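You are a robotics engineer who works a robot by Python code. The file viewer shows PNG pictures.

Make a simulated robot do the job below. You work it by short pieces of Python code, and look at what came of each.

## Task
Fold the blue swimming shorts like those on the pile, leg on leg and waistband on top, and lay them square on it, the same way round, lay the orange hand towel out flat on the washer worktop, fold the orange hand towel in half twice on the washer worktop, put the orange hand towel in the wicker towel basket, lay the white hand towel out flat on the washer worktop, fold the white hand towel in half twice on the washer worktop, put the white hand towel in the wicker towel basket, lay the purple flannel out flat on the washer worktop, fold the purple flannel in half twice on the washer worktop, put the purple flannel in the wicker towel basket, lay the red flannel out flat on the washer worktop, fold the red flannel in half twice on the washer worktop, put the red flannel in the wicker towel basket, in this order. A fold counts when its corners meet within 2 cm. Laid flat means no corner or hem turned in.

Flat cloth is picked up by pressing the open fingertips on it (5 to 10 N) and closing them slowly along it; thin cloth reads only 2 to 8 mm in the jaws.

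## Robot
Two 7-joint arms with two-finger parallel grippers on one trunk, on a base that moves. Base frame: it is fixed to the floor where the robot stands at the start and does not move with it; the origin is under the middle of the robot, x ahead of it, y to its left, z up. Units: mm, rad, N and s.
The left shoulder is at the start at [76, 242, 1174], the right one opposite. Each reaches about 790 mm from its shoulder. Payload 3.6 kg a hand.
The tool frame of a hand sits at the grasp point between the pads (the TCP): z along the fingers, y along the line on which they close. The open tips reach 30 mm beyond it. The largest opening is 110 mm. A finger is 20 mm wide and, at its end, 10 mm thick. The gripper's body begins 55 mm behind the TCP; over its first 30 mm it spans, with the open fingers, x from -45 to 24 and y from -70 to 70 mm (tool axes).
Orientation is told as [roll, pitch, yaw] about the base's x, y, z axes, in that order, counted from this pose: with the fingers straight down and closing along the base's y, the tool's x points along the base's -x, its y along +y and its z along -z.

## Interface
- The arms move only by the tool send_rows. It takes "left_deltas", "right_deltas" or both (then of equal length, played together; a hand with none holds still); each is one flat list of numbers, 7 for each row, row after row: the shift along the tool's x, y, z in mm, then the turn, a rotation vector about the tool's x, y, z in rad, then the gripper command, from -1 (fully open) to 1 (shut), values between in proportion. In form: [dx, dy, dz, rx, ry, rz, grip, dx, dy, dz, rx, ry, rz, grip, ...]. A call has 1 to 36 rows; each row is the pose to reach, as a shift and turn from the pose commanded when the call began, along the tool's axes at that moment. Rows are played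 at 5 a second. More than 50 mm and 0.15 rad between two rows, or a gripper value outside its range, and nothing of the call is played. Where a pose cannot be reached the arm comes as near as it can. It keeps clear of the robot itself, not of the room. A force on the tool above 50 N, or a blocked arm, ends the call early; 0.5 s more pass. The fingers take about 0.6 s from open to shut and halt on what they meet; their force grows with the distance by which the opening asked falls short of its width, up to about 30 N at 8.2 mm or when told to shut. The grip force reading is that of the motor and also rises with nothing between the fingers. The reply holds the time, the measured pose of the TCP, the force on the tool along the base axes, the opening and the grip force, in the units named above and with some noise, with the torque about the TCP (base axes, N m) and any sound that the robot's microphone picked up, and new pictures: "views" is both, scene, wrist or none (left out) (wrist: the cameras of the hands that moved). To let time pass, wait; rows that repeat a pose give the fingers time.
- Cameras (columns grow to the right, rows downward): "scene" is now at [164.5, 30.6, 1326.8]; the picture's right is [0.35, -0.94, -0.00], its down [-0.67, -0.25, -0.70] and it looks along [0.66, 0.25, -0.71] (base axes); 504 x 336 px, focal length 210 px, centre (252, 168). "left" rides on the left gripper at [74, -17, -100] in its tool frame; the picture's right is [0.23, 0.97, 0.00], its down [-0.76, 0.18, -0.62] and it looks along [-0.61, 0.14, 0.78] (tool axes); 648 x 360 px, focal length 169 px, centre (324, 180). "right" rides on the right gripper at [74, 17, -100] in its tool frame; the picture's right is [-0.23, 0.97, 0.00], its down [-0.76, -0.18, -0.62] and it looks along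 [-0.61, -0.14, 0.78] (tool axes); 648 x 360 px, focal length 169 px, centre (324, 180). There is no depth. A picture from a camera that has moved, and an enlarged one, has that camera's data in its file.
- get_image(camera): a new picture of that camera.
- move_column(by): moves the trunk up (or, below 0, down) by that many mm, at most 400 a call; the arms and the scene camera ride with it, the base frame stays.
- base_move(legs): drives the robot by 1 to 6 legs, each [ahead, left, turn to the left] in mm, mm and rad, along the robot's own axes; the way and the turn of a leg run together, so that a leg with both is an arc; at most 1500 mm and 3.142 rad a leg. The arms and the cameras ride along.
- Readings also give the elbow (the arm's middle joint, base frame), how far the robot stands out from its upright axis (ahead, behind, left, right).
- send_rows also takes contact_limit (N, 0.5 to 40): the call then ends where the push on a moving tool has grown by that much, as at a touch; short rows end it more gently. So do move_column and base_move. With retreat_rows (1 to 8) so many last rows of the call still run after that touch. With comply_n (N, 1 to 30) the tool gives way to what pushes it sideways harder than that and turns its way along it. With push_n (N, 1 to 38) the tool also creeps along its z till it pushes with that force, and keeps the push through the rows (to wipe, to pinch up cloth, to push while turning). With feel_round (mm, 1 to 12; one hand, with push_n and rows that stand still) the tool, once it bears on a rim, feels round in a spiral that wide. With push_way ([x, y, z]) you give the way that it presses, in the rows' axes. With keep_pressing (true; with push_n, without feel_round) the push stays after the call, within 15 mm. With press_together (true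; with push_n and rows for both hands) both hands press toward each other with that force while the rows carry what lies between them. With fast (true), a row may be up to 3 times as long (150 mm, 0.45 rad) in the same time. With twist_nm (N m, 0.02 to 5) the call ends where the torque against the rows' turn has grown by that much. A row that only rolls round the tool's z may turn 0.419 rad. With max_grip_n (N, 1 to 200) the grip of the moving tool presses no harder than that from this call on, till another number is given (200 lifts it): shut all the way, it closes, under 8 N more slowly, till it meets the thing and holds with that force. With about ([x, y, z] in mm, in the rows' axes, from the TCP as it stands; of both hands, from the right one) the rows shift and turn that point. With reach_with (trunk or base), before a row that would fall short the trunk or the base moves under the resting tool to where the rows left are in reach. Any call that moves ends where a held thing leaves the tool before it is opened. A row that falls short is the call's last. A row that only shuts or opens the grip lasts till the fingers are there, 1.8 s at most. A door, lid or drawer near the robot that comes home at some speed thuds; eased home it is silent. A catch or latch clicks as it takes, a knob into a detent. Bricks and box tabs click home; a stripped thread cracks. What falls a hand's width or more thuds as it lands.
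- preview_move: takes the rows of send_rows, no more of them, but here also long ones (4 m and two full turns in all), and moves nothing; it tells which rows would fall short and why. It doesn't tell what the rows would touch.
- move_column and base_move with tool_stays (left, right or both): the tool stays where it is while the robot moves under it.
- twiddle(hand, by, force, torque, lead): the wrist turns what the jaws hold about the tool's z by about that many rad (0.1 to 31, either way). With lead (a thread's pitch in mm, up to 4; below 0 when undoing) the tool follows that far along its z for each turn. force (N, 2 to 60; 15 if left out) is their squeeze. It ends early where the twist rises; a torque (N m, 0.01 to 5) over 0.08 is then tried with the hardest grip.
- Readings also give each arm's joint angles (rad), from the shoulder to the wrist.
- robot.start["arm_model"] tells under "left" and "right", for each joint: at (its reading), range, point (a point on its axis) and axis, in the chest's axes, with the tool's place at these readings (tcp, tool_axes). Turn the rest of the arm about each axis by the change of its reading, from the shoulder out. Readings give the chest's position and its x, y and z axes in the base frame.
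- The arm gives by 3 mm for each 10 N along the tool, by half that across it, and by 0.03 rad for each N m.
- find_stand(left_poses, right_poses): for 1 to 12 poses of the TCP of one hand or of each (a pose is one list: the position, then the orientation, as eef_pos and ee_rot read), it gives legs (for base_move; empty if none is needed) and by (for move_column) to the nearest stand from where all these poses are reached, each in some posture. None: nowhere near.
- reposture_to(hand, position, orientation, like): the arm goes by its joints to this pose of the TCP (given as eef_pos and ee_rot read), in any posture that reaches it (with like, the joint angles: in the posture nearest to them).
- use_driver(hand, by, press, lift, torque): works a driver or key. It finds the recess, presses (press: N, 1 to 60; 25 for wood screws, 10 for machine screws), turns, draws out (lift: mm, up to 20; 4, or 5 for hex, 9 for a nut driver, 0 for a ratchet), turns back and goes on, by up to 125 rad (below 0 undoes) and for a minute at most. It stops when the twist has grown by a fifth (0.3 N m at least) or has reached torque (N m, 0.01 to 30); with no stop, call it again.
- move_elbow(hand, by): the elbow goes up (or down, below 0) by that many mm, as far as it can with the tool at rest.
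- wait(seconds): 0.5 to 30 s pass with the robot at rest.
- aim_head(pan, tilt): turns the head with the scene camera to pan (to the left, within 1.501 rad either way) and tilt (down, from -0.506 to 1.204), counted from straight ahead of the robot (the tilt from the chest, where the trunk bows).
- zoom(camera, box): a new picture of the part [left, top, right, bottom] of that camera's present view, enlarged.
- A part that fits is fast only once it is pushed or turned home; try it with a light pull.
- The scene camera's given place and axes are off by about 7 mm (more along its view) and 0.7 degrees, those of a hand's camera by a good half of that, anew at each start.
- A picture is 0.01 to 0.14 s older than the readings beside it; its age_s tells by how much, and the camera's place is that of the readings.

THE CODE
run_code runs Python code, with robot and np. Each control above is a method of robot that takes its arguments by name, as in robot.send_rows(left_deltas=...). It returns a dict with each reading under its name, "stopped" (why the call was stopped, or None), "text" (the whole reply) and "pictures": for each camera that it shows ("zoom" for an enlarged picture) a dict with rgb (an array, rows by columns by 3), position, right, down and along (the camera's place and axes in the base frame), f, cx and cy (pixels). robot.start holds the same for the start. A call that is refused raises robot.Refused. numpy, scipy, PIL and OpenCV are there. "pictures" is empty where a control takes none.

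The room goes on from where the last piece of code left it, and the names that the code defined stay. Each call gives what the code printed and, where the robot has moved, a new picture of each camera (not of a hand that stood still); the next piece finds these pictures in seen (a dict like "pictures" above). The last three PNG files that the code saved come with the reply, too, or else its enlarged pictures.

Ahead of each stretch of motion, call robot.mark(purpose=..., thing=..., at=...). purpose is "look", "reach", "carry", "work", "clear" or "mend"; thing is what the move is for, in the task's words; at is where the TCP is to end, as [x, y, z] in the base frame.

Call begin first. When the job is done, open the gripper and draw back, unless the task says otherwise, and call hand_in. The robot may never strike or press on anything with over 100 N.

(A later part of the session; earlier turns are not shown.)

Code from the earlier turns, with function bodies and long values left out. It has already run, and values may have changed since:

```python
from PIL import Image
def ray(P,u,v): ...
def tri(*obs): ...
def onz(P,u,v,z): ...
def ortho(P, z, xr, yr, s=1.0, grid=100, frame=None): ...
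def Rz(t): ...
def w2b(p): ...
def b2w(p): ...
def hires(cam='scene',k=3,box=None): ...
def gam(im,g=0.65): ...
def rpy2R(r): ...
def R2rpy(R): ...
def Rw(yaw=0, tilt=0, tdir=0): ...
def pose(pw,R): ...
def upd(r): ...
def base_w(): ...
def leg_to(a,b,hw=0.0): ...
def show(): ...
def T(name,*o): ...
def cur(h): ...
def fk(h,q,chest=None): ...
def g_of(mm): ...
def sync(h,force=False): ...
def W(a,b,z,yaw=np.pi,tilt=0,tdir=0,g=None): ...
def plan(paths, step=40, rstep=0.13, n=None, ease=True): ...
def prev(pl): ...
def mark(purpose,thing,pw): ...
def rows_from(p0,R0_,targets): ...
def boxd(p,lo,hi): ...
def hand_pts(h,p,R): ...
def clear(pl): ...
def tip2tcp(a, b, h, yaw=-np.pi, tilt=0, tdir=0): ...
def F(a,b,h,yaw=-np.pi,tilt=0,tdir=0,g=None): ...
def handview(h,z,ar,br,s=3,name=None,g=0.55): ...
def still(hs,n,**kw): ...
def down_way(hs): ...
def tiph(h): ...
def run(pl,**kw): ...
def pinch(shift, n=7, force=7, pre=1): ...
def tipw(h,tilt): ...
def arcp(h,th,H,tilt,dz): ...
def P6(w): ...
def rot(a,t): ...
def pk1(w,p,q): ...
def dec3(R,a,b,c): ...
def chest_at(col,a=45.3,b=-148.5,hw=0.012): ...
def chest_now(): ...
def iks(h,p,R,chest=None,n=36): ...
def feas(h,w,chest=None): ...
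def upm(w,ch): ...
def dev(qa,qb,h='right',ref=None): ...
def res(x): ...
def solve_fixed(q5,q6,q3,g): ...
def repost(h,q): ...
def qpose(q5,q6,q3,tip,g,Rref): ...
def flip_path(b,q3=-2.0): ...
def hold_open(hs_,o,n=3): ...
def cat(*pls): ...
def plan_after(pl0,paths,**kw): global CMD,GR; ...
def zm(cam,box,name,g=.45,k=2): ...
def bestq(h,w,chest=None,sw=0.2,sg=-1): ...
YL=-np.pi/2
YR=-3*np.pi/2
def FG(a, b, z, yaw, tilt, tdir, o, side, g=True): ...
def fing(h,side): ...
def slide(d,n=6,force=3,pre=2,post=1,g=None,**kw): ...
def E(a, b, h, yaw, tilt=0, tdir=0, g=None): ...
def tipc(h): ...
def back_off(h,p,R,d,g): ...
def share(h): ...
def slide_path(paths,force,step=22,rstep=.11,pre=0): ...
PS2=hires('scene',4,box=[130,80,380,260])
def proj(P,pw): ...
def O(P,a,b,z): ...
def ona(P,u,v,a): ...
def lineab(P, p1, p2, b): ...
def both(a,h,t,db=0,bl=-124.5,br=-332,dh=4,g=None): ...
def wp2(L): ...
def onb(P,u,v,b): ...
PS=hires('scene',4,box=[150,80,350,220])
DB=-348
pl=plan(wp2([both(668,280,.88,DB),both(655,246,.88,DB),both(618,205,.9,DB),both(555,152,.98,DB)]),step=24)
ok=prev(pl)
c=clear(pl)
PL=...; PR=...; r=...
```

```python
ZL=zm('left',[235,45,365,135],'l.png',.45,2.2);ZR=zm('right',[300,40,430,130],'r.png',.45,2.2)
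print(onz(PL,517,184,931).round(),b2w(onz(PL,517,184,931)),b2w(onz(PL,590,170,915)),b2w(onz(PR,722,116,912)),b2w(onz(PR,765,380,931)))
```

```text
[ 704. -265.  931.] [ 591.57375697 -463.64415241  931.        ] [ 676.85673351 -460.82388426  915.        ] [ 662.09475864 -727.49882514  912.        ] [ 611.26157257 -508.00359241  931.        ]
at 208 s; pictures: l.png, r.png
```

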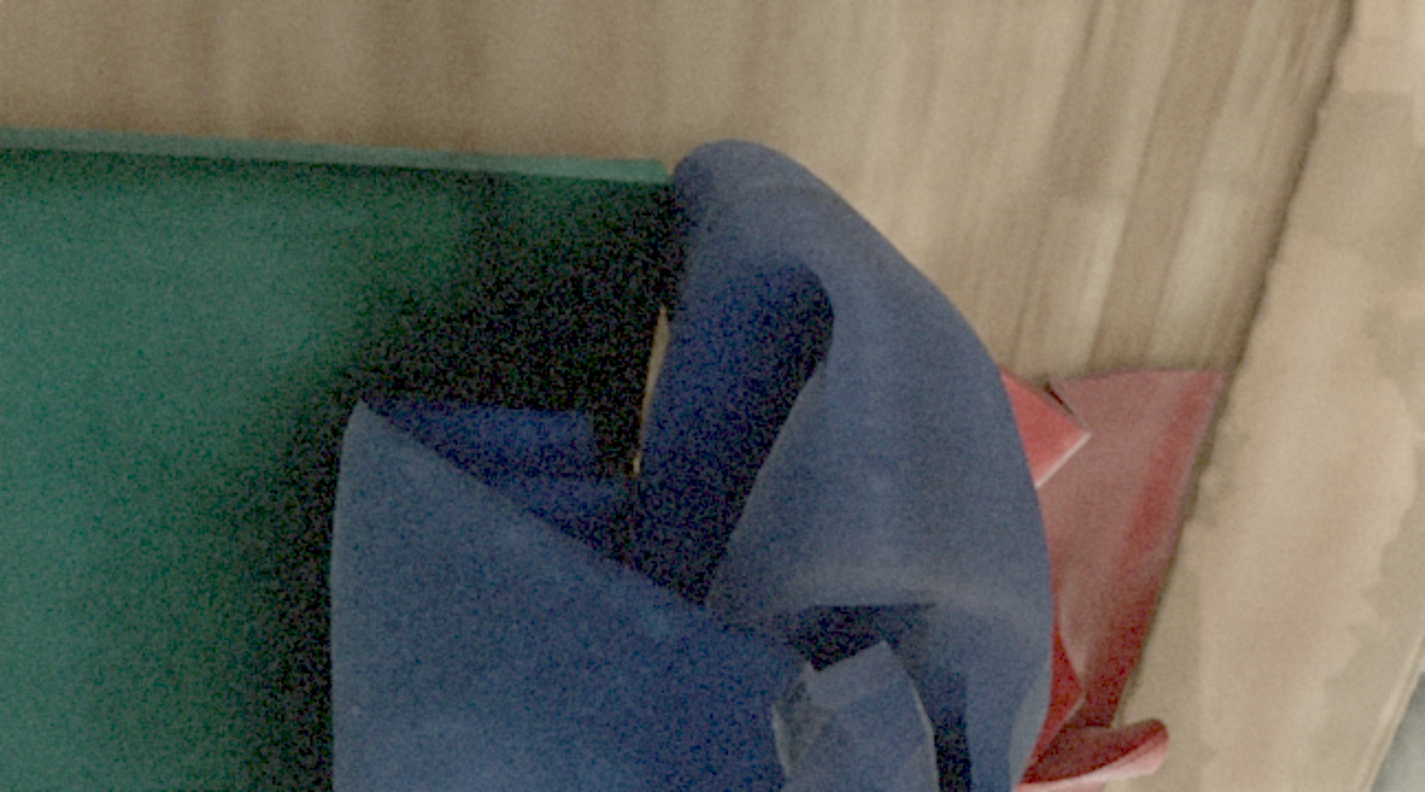

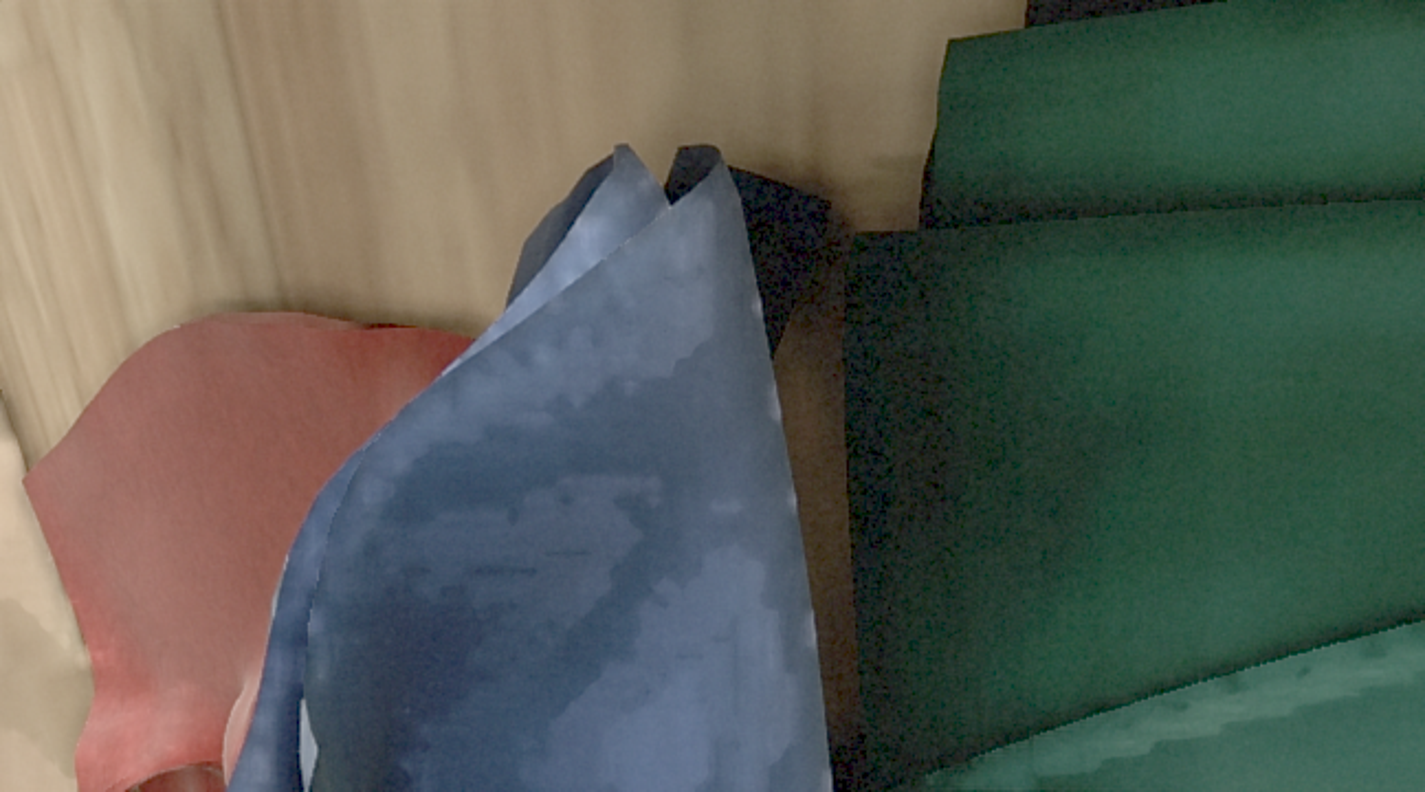

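```python
pl=plan(wp2([both(505,138,1.05,DB),both(462,108,1.15,DB)]),step=18)
ok=prev(pl);c=clear(pl)
if ok and c:
    r=run(pl);show()
    PL=hires('left',2);PR=hires('right',2)
    zm('left',[200,40,400,200],'l.png',.5,2);zm('right',[240,40,440,200],'r.png',.5,2);zm('scene',[180,100,320,210],'z.png',.6,2.5)
```

```text
8 rows: every row is in reach
clearances {}
t 210.4 stopped None base [-3.79680e+01 -5.93804e+02 -3.00000e-03] chest [ -27. -591. 1377.] pitch 0.031 travel [-492.0, 272.0]
left [ 434.2 -474.2 1028.5] z [ 0.91  0.   -0.41] y [ 0.41 -0.01  0.91] F [ 0.8 -1.6 -1. ] open 8.5 gf 29.0 elb [ 250. -223. 1251.] q [1.194, 0.497, -2.042, 1.883, 0.319, -1.721, 0.972]
right [ 434.7 -681.4 1032.3] z [ 0.91  0.   -0.41] y [-0.41  0.   -0.91] F [ 0.8  1.4 -0.8] open 11.2 gf 30.1 elb [ 210. -956. 1189.] q [0.902, 0.494, -1.669, 1.852, 0.173, -1.663, 0.653]
at 211 s; pictures: scene, right, left, l.png, r.png, z.png
```

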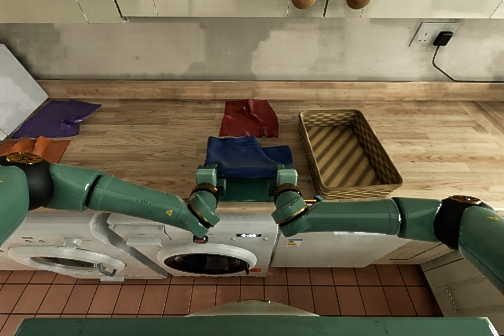

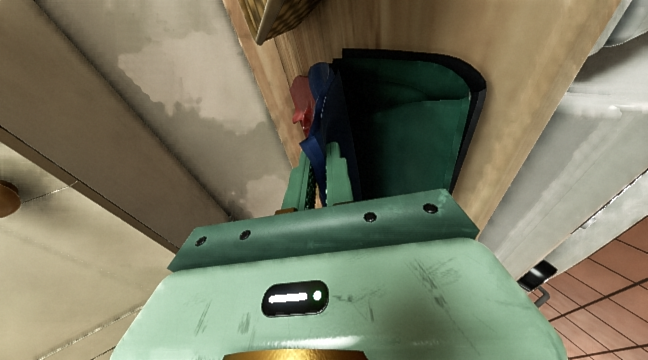

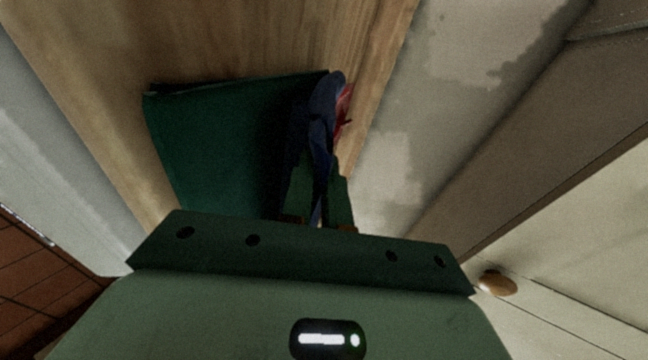

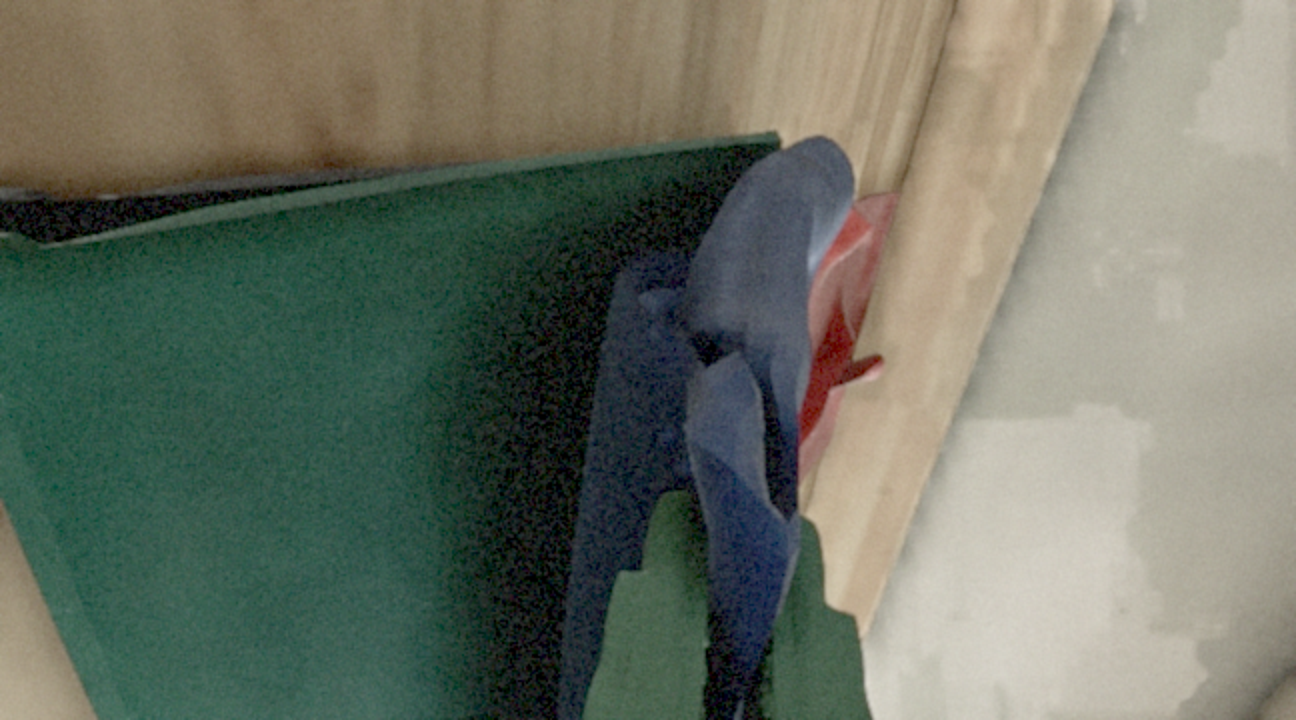

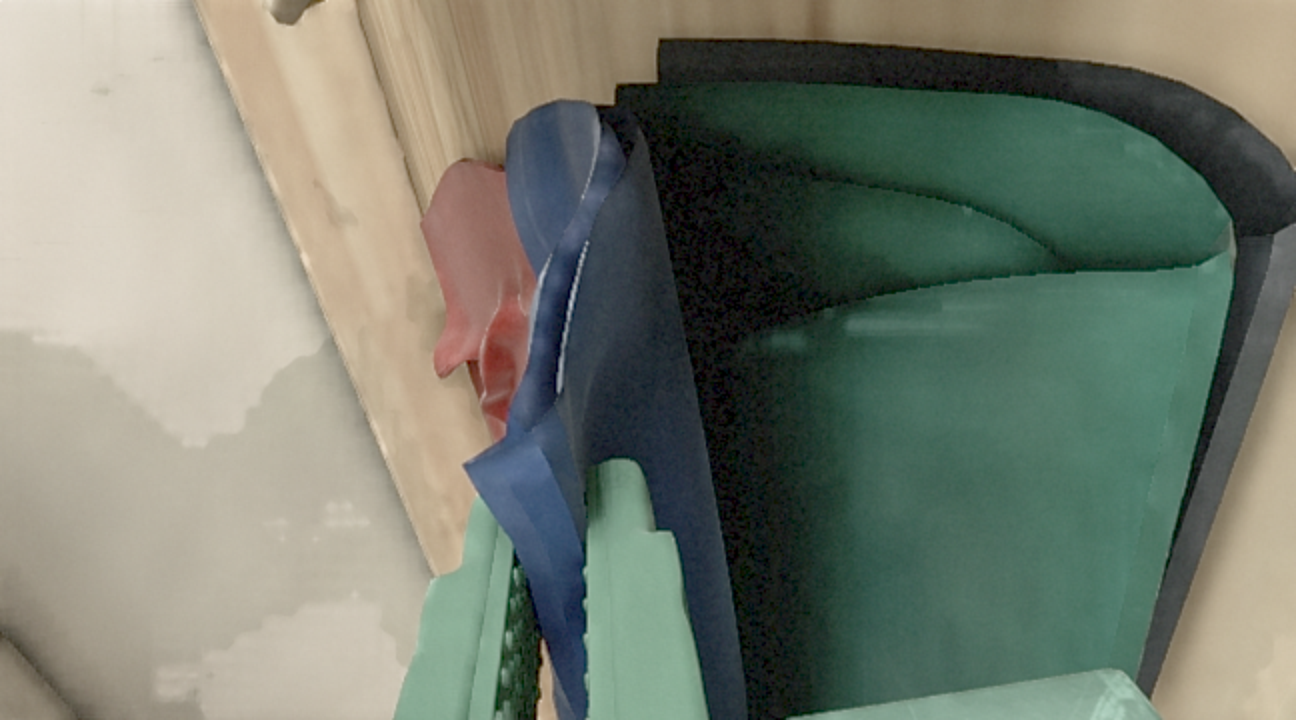

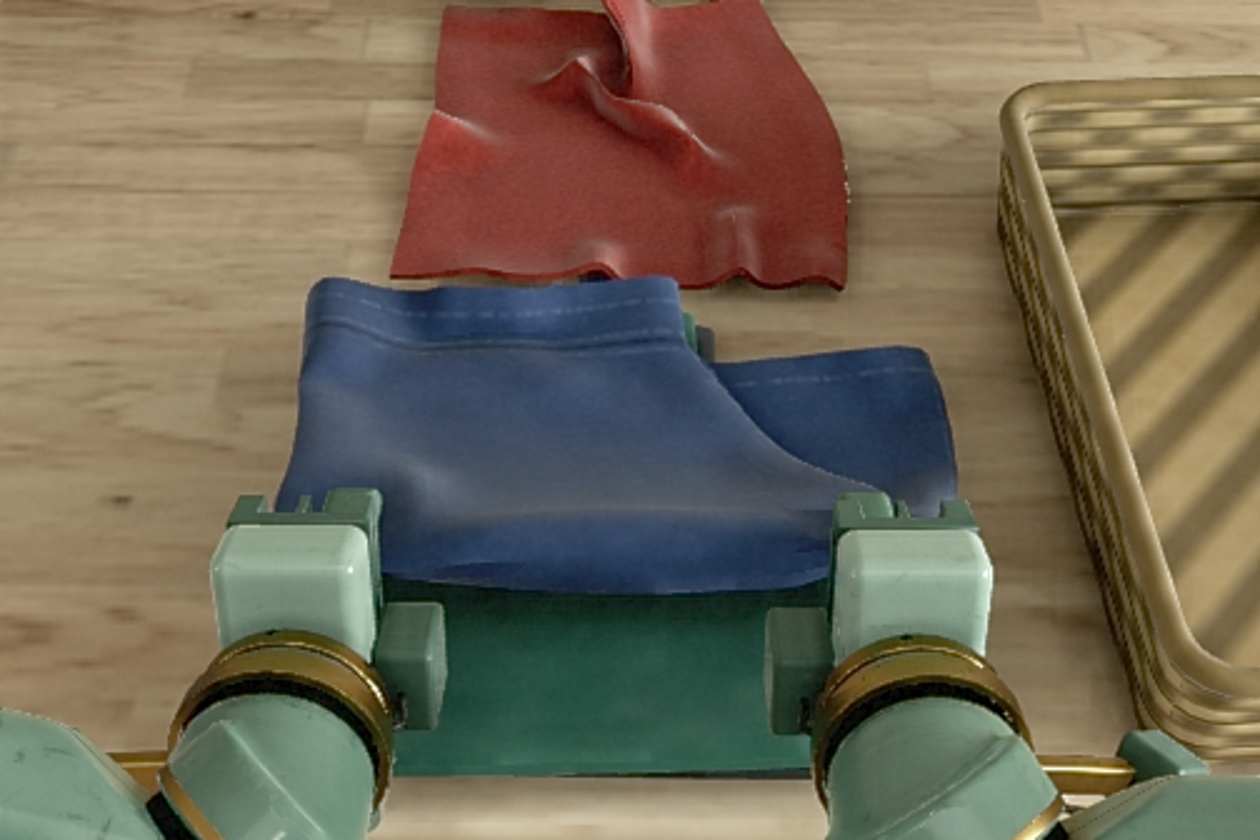

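```python
pl=plan(wp2([both(440,72,1.25,DB),both(431,44,1.33,DB)]),step=16)
ok=prev(pl);c=clear(pl)
if ok:
    r=run(pl);show()
    zm('left',[200,40,400,200],'l.png',.5,2);zm('right',[240,40,440,200],'r.png',.5,2)
    PS=hires('scene',4,box=[150,80,350,220])
    gam(ortho(PS,942,(350,720),(-800,-380),2.5,frame=w2b,grid=50),.6).save('o2.png')
```

```text
7 rows: every row is in reach
clearances {}
t 212.4 stopped None base [-3.79680e+01 -5.93804e+02 -3.00000e-03] chest [ -28. -591. 1377.] pitch 0.031 travel [-492.0, 272.0]
left [ 401.6 -472.9  959.8] z [ 0.97 -0.   -0.24] y [ 0.24 -0.    0.97] F [ 0.6 -1.7 -0.1] open 8.4 gf 28.9 elb [ 222. -248. 1189.] q [0.963, 0.41, -2.114, 1.646, 0.035, -1.84, 1.197]
right [ 402.1 -681.1  965.2] z [ 0.97  0.   -0.23] y [-0.23  0.01 -0.97] F [ 1.8 -0.2  7.4] open 11.0 gf 30.8 elb [ 180. -932. 1148.] q [0.744, 0.412, -1.794, 1.611, -0.199, -1.695, 0.925]
at 216 s; pictures: scene, right, left, l.png, r.png, o2.png
```

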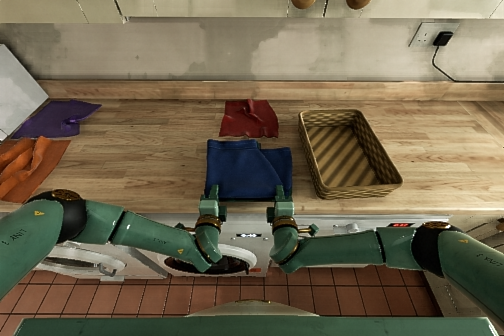

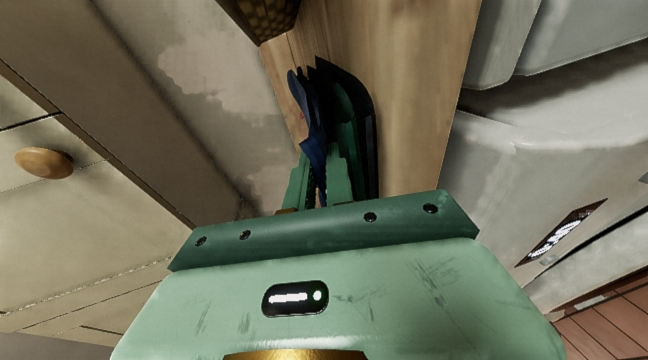

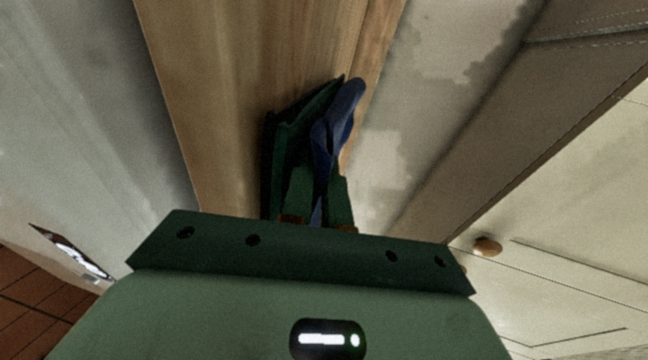

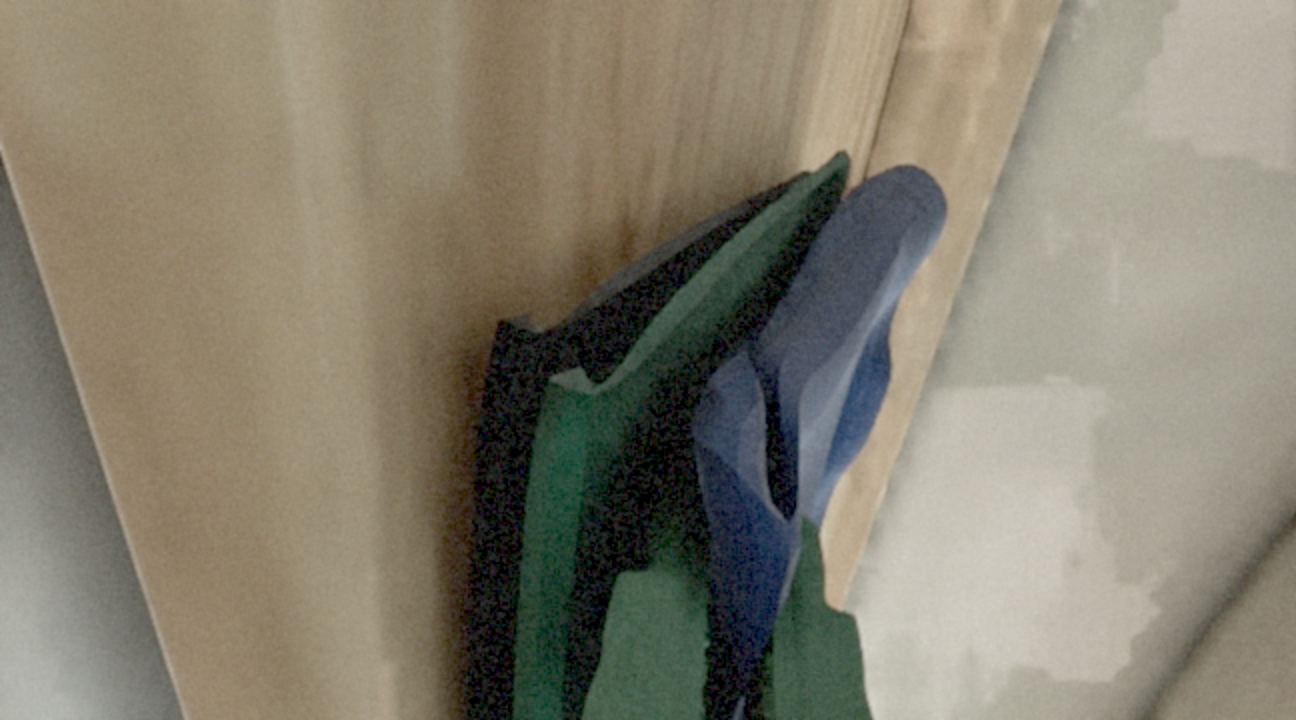

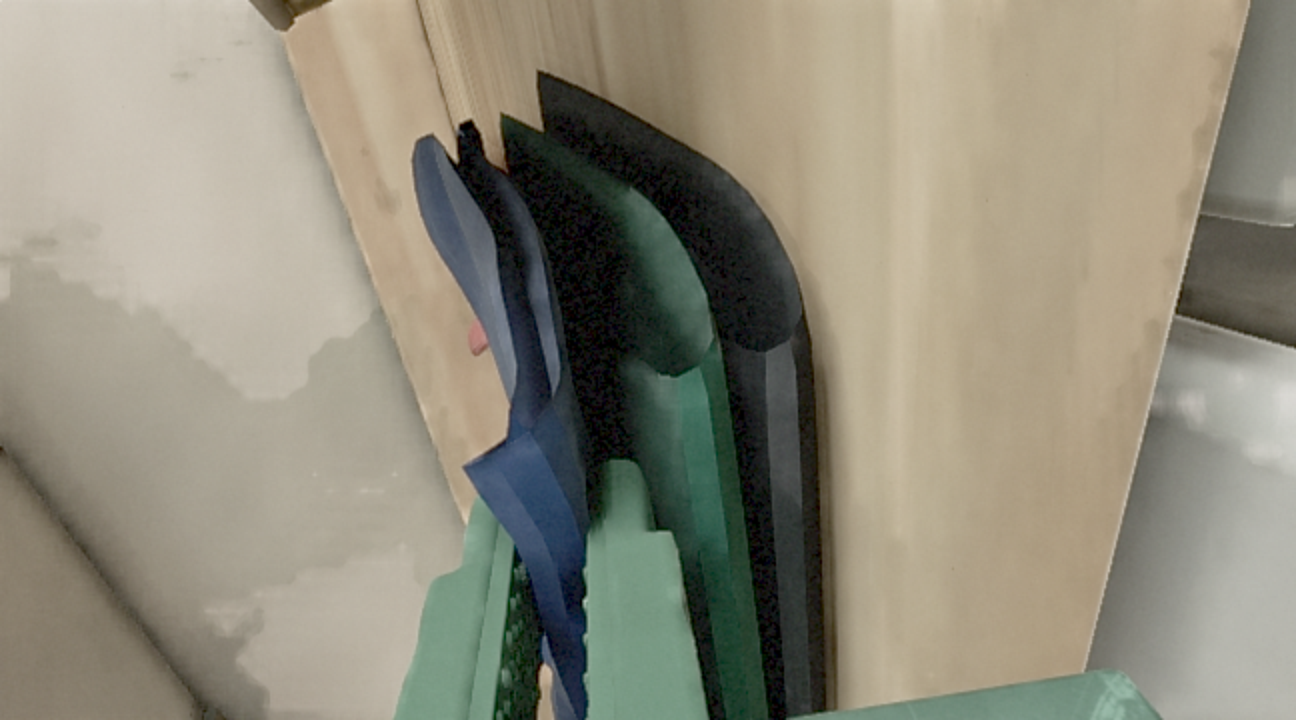

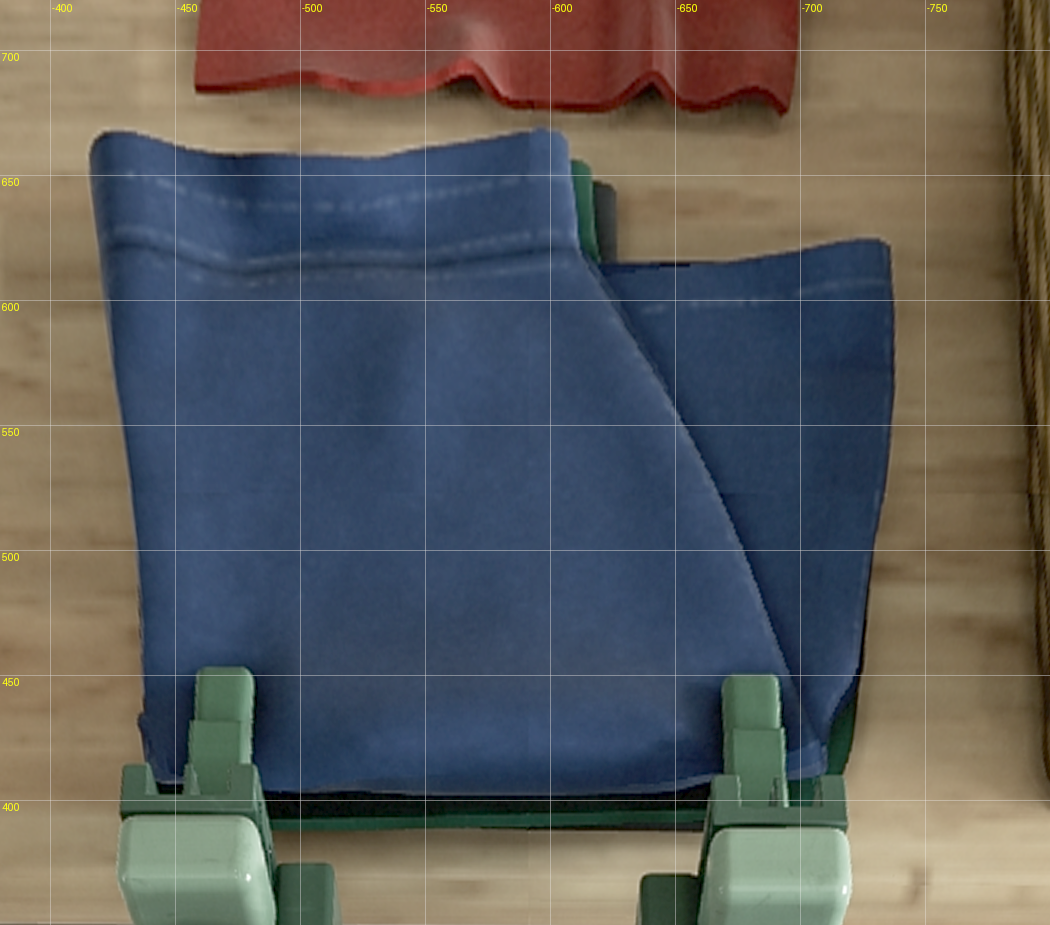

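```python
mark('clear','blue swimming shorts',[330,-465,990])
pl=plan(wp2([both(431,55,1.31,DB,dh=6,g=26),both(429,58,1.29,DB,dh=6,g=30),both(405,60,1.22,DB,dh=6,g=30),both(375,66,1.15,DB,dh=6,g=30)]),step=12,rstep=.05)
ok=prev(pl);c=clear(pl)
if ok:
    r=run(pl);show()
    zm('left',[200,40,400,200],'l.png',.5,2);zm('right',[240,40,440,200],'r.png',.5,2)
    PS=hires('scene',4,box=[150,80,350,220])
    gam(ortho(PS,942,(350,720),(-800,-380),2.5,frame=w2b,grid=50),.6).save('o2.png')
```

```text
8 rows: every row is in reach
clearances {}
t 218.9 stopped None base [-3.79680e+01 -5.93804e+02 -3.00000e-03] chest [ -28. -591. 1378.] pitch 0.031 travel [-492.0, 272.0]
left [ 347.9 -473.4  985.9] z [ 0.91 -0.   -0.4 ] y [ 0.4  -0.01  0.91] F [0.3 0.  0.1] open 29.6 gf 0.0 elb [ 212. -219. 1196.] q [0.956, 0.513, -2.053, 1.958, 0.199, -1.948, 1.079]
right [ 347.6 -681.1  992.8] z [ 0.91  0.   -0.41] y [-0.41  0.   -0.91] F [0.1 0.1 0.1] open 29.0 gf 0.0 elb [ 165. -960. 1150.] q [0.7, 0.51, -1.724, 1.941, 0.023, -1.827, 0.764]
at 219 s; pictures: scene, right, left, l.png, r.png, o2.png
```

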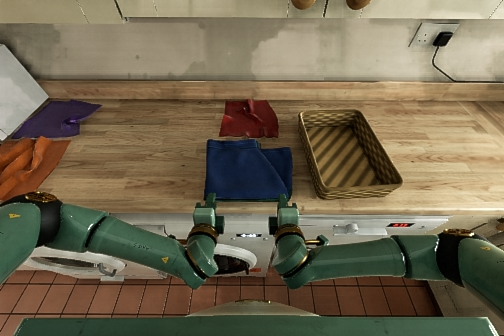

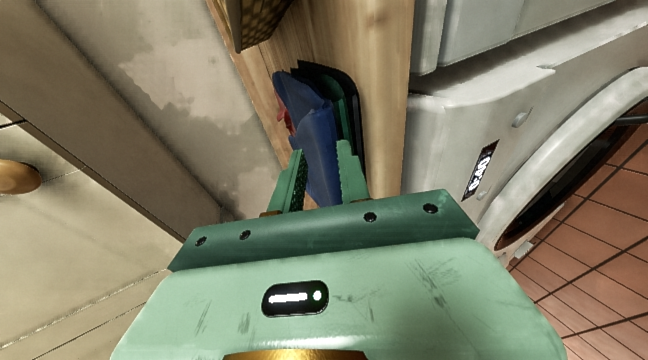

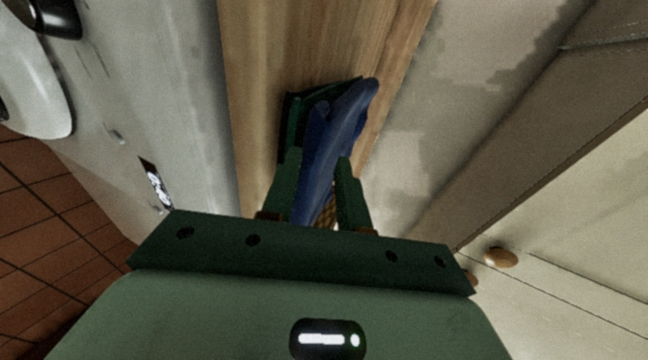

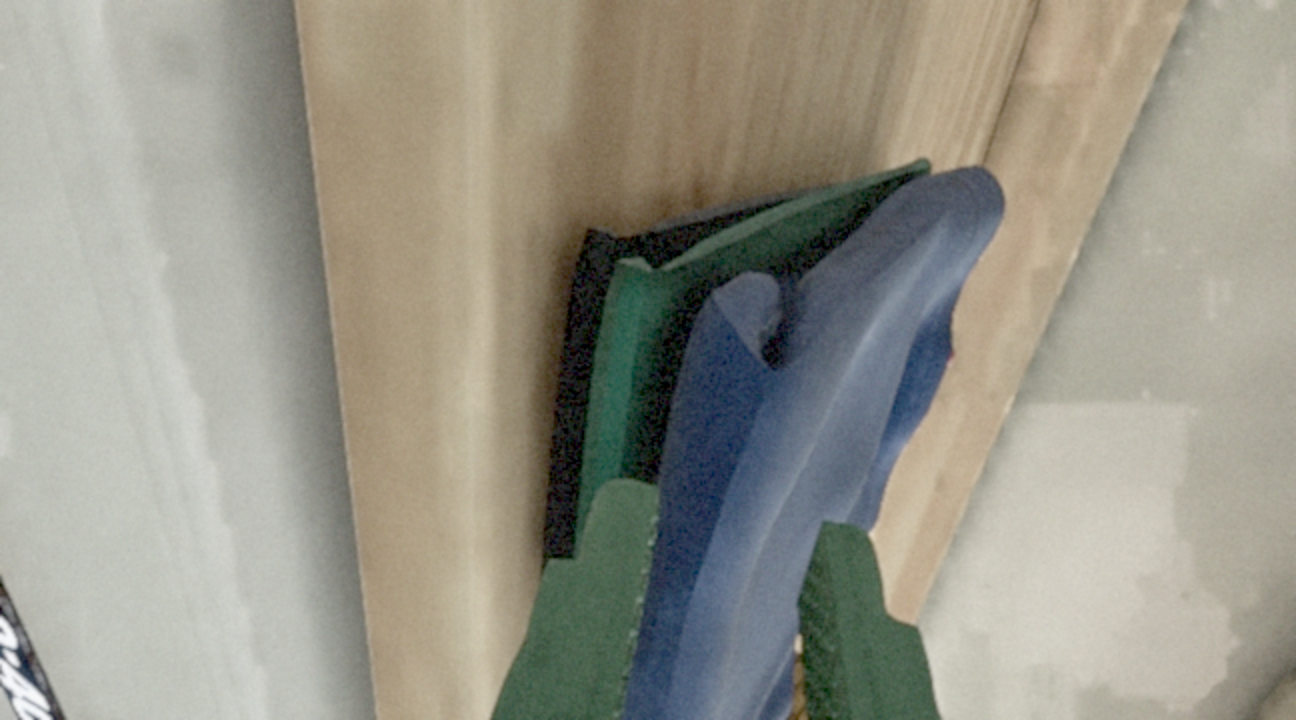

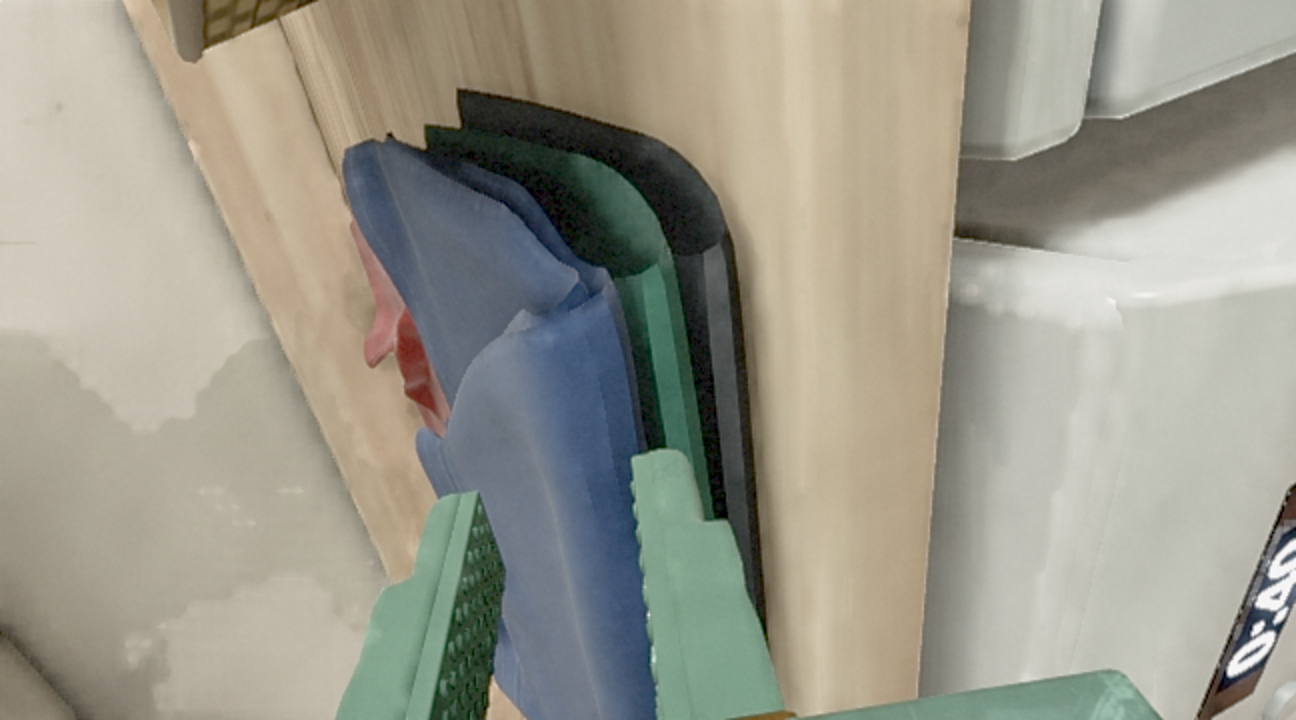

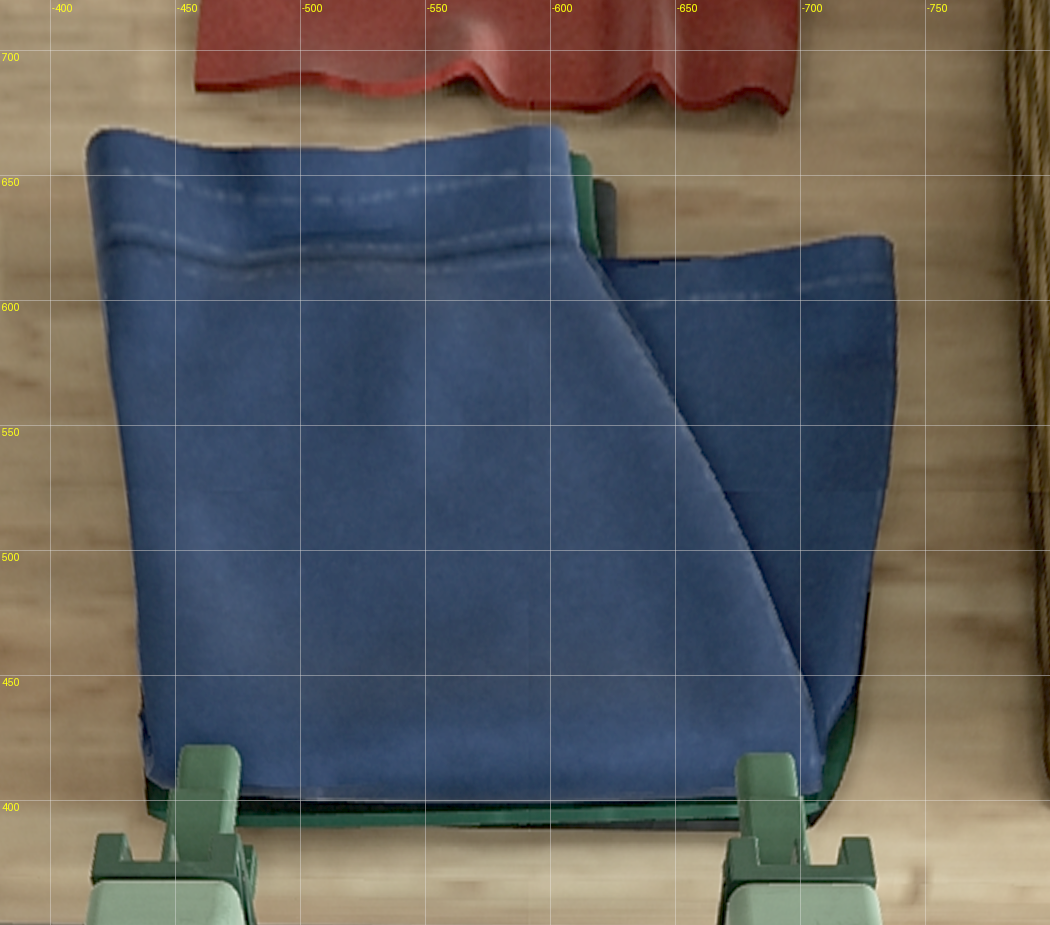

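```python
PB=hires('scene',4,box=[280,90,420,210])
im=gam(PB['rgb'],.6).crop((1120,380,1680,840)).resize((1120,920));im.save('z.png')
gam(ortho(PB,1005,(350,850),(-1150,-700),2,frame=w2b,grid=50),.6).save('o.png')
gam(ortho(PS2,1005,(350,850),(-1150,-700),2,frame=w2b,grid=50),.6).save('o2.png')
```

```text
at 219 s; pictures: z.png, o.png, o2.png
```

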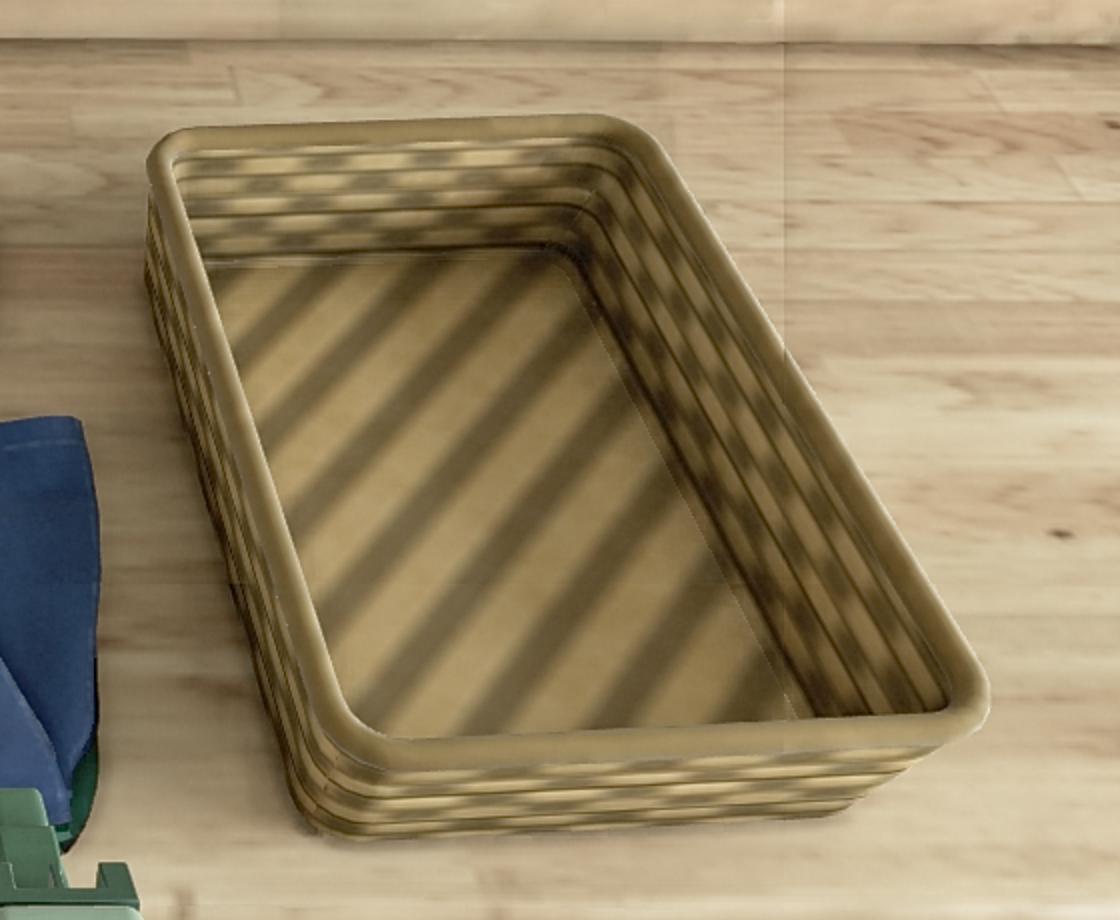

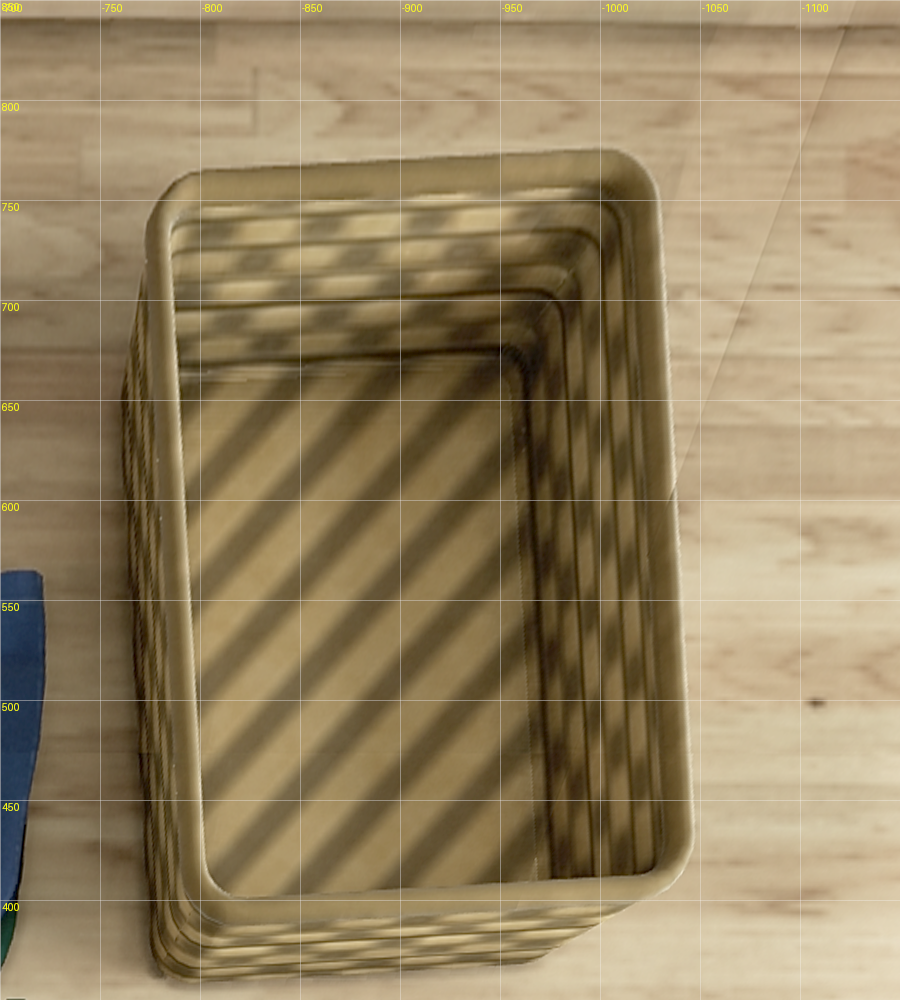

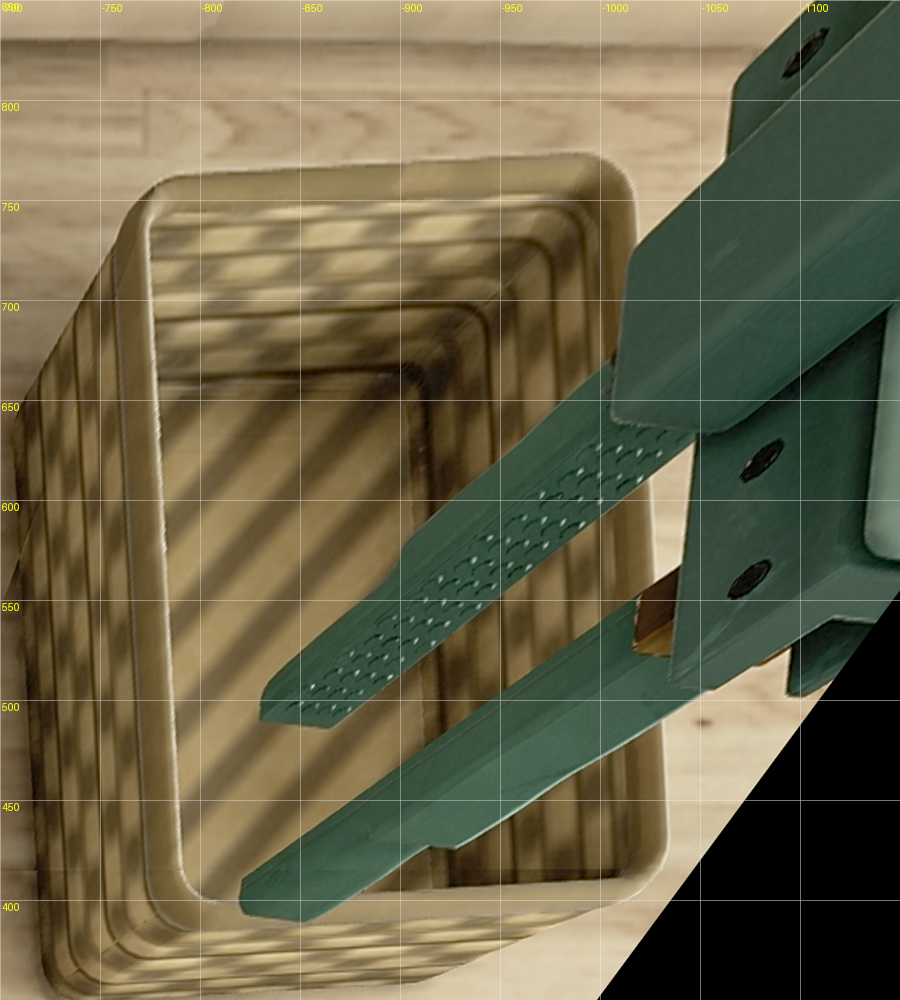

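```python
OBS_B=dict(a=(410,767),b=(-1033,-798),z=992)
bb=base_w()[1]
pl=plan({'left':[E(365,bb+160,130,YL,.75,0,60),E(345,bb+260,170,YL,.1,0,110)],'right':[E(368,bb-120,140,YR,.75,0,60),E(375,bb-200,170,YR,.1,0,110)]})
ok=prev(pl);c=clear(pl)
if ok and c:
    mark('reach','orange hand towel',[550,395,945])
    r=run(pl)
    r=upd(robot.base_move(legs=[leg_to(40,140,0)]));print(r['stopped']);sync('left',True);sync('right',True);show()
    PS=hires('scene',4)
    gam(PS['rgb'],.7).resize((1512,1008),Image.LANCZOS).save('s.png')
    gam(ortho(PS,912,(350,1000),(-150,760),1.6,frame=w2b,grid=50),.7).save('o.png')
```

```text
10 rows: every row is in reach
clearances {}
None
t 226.5 stopped None base [3.29090e+01 1.42494e+02 9.00000e-03] chest [  49.  145. 1378.] pitch 0.031 travel [-492.0, 272.0]
left [ 417.2  402.6 1108. ] z [ 0.1   0.   -0.99] y [0.99 0.01 0.1 ] F [ 0.2 -0.1  0. ] open 109.5 gf 0.0 elb [ 249.  642. 1365.] q [1.573, 1.038, -1.82, 2.143, 1.766, -1.559, 0.04]
right [ 450.4  -56.7 1108.2] z [ 0.1   0.   -0.99] y [-0.99 -0.   -0.1 ] F [0.3 0.1 0. ] open 110.0 gf 0.1 elb [ 279. -303. 1268.] q [1.072, 0.806, -1.187, 2.009, 1.829, -2.037, 0.211]
at 226 s; pictures: scene, right, left, s.png, o.png
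```

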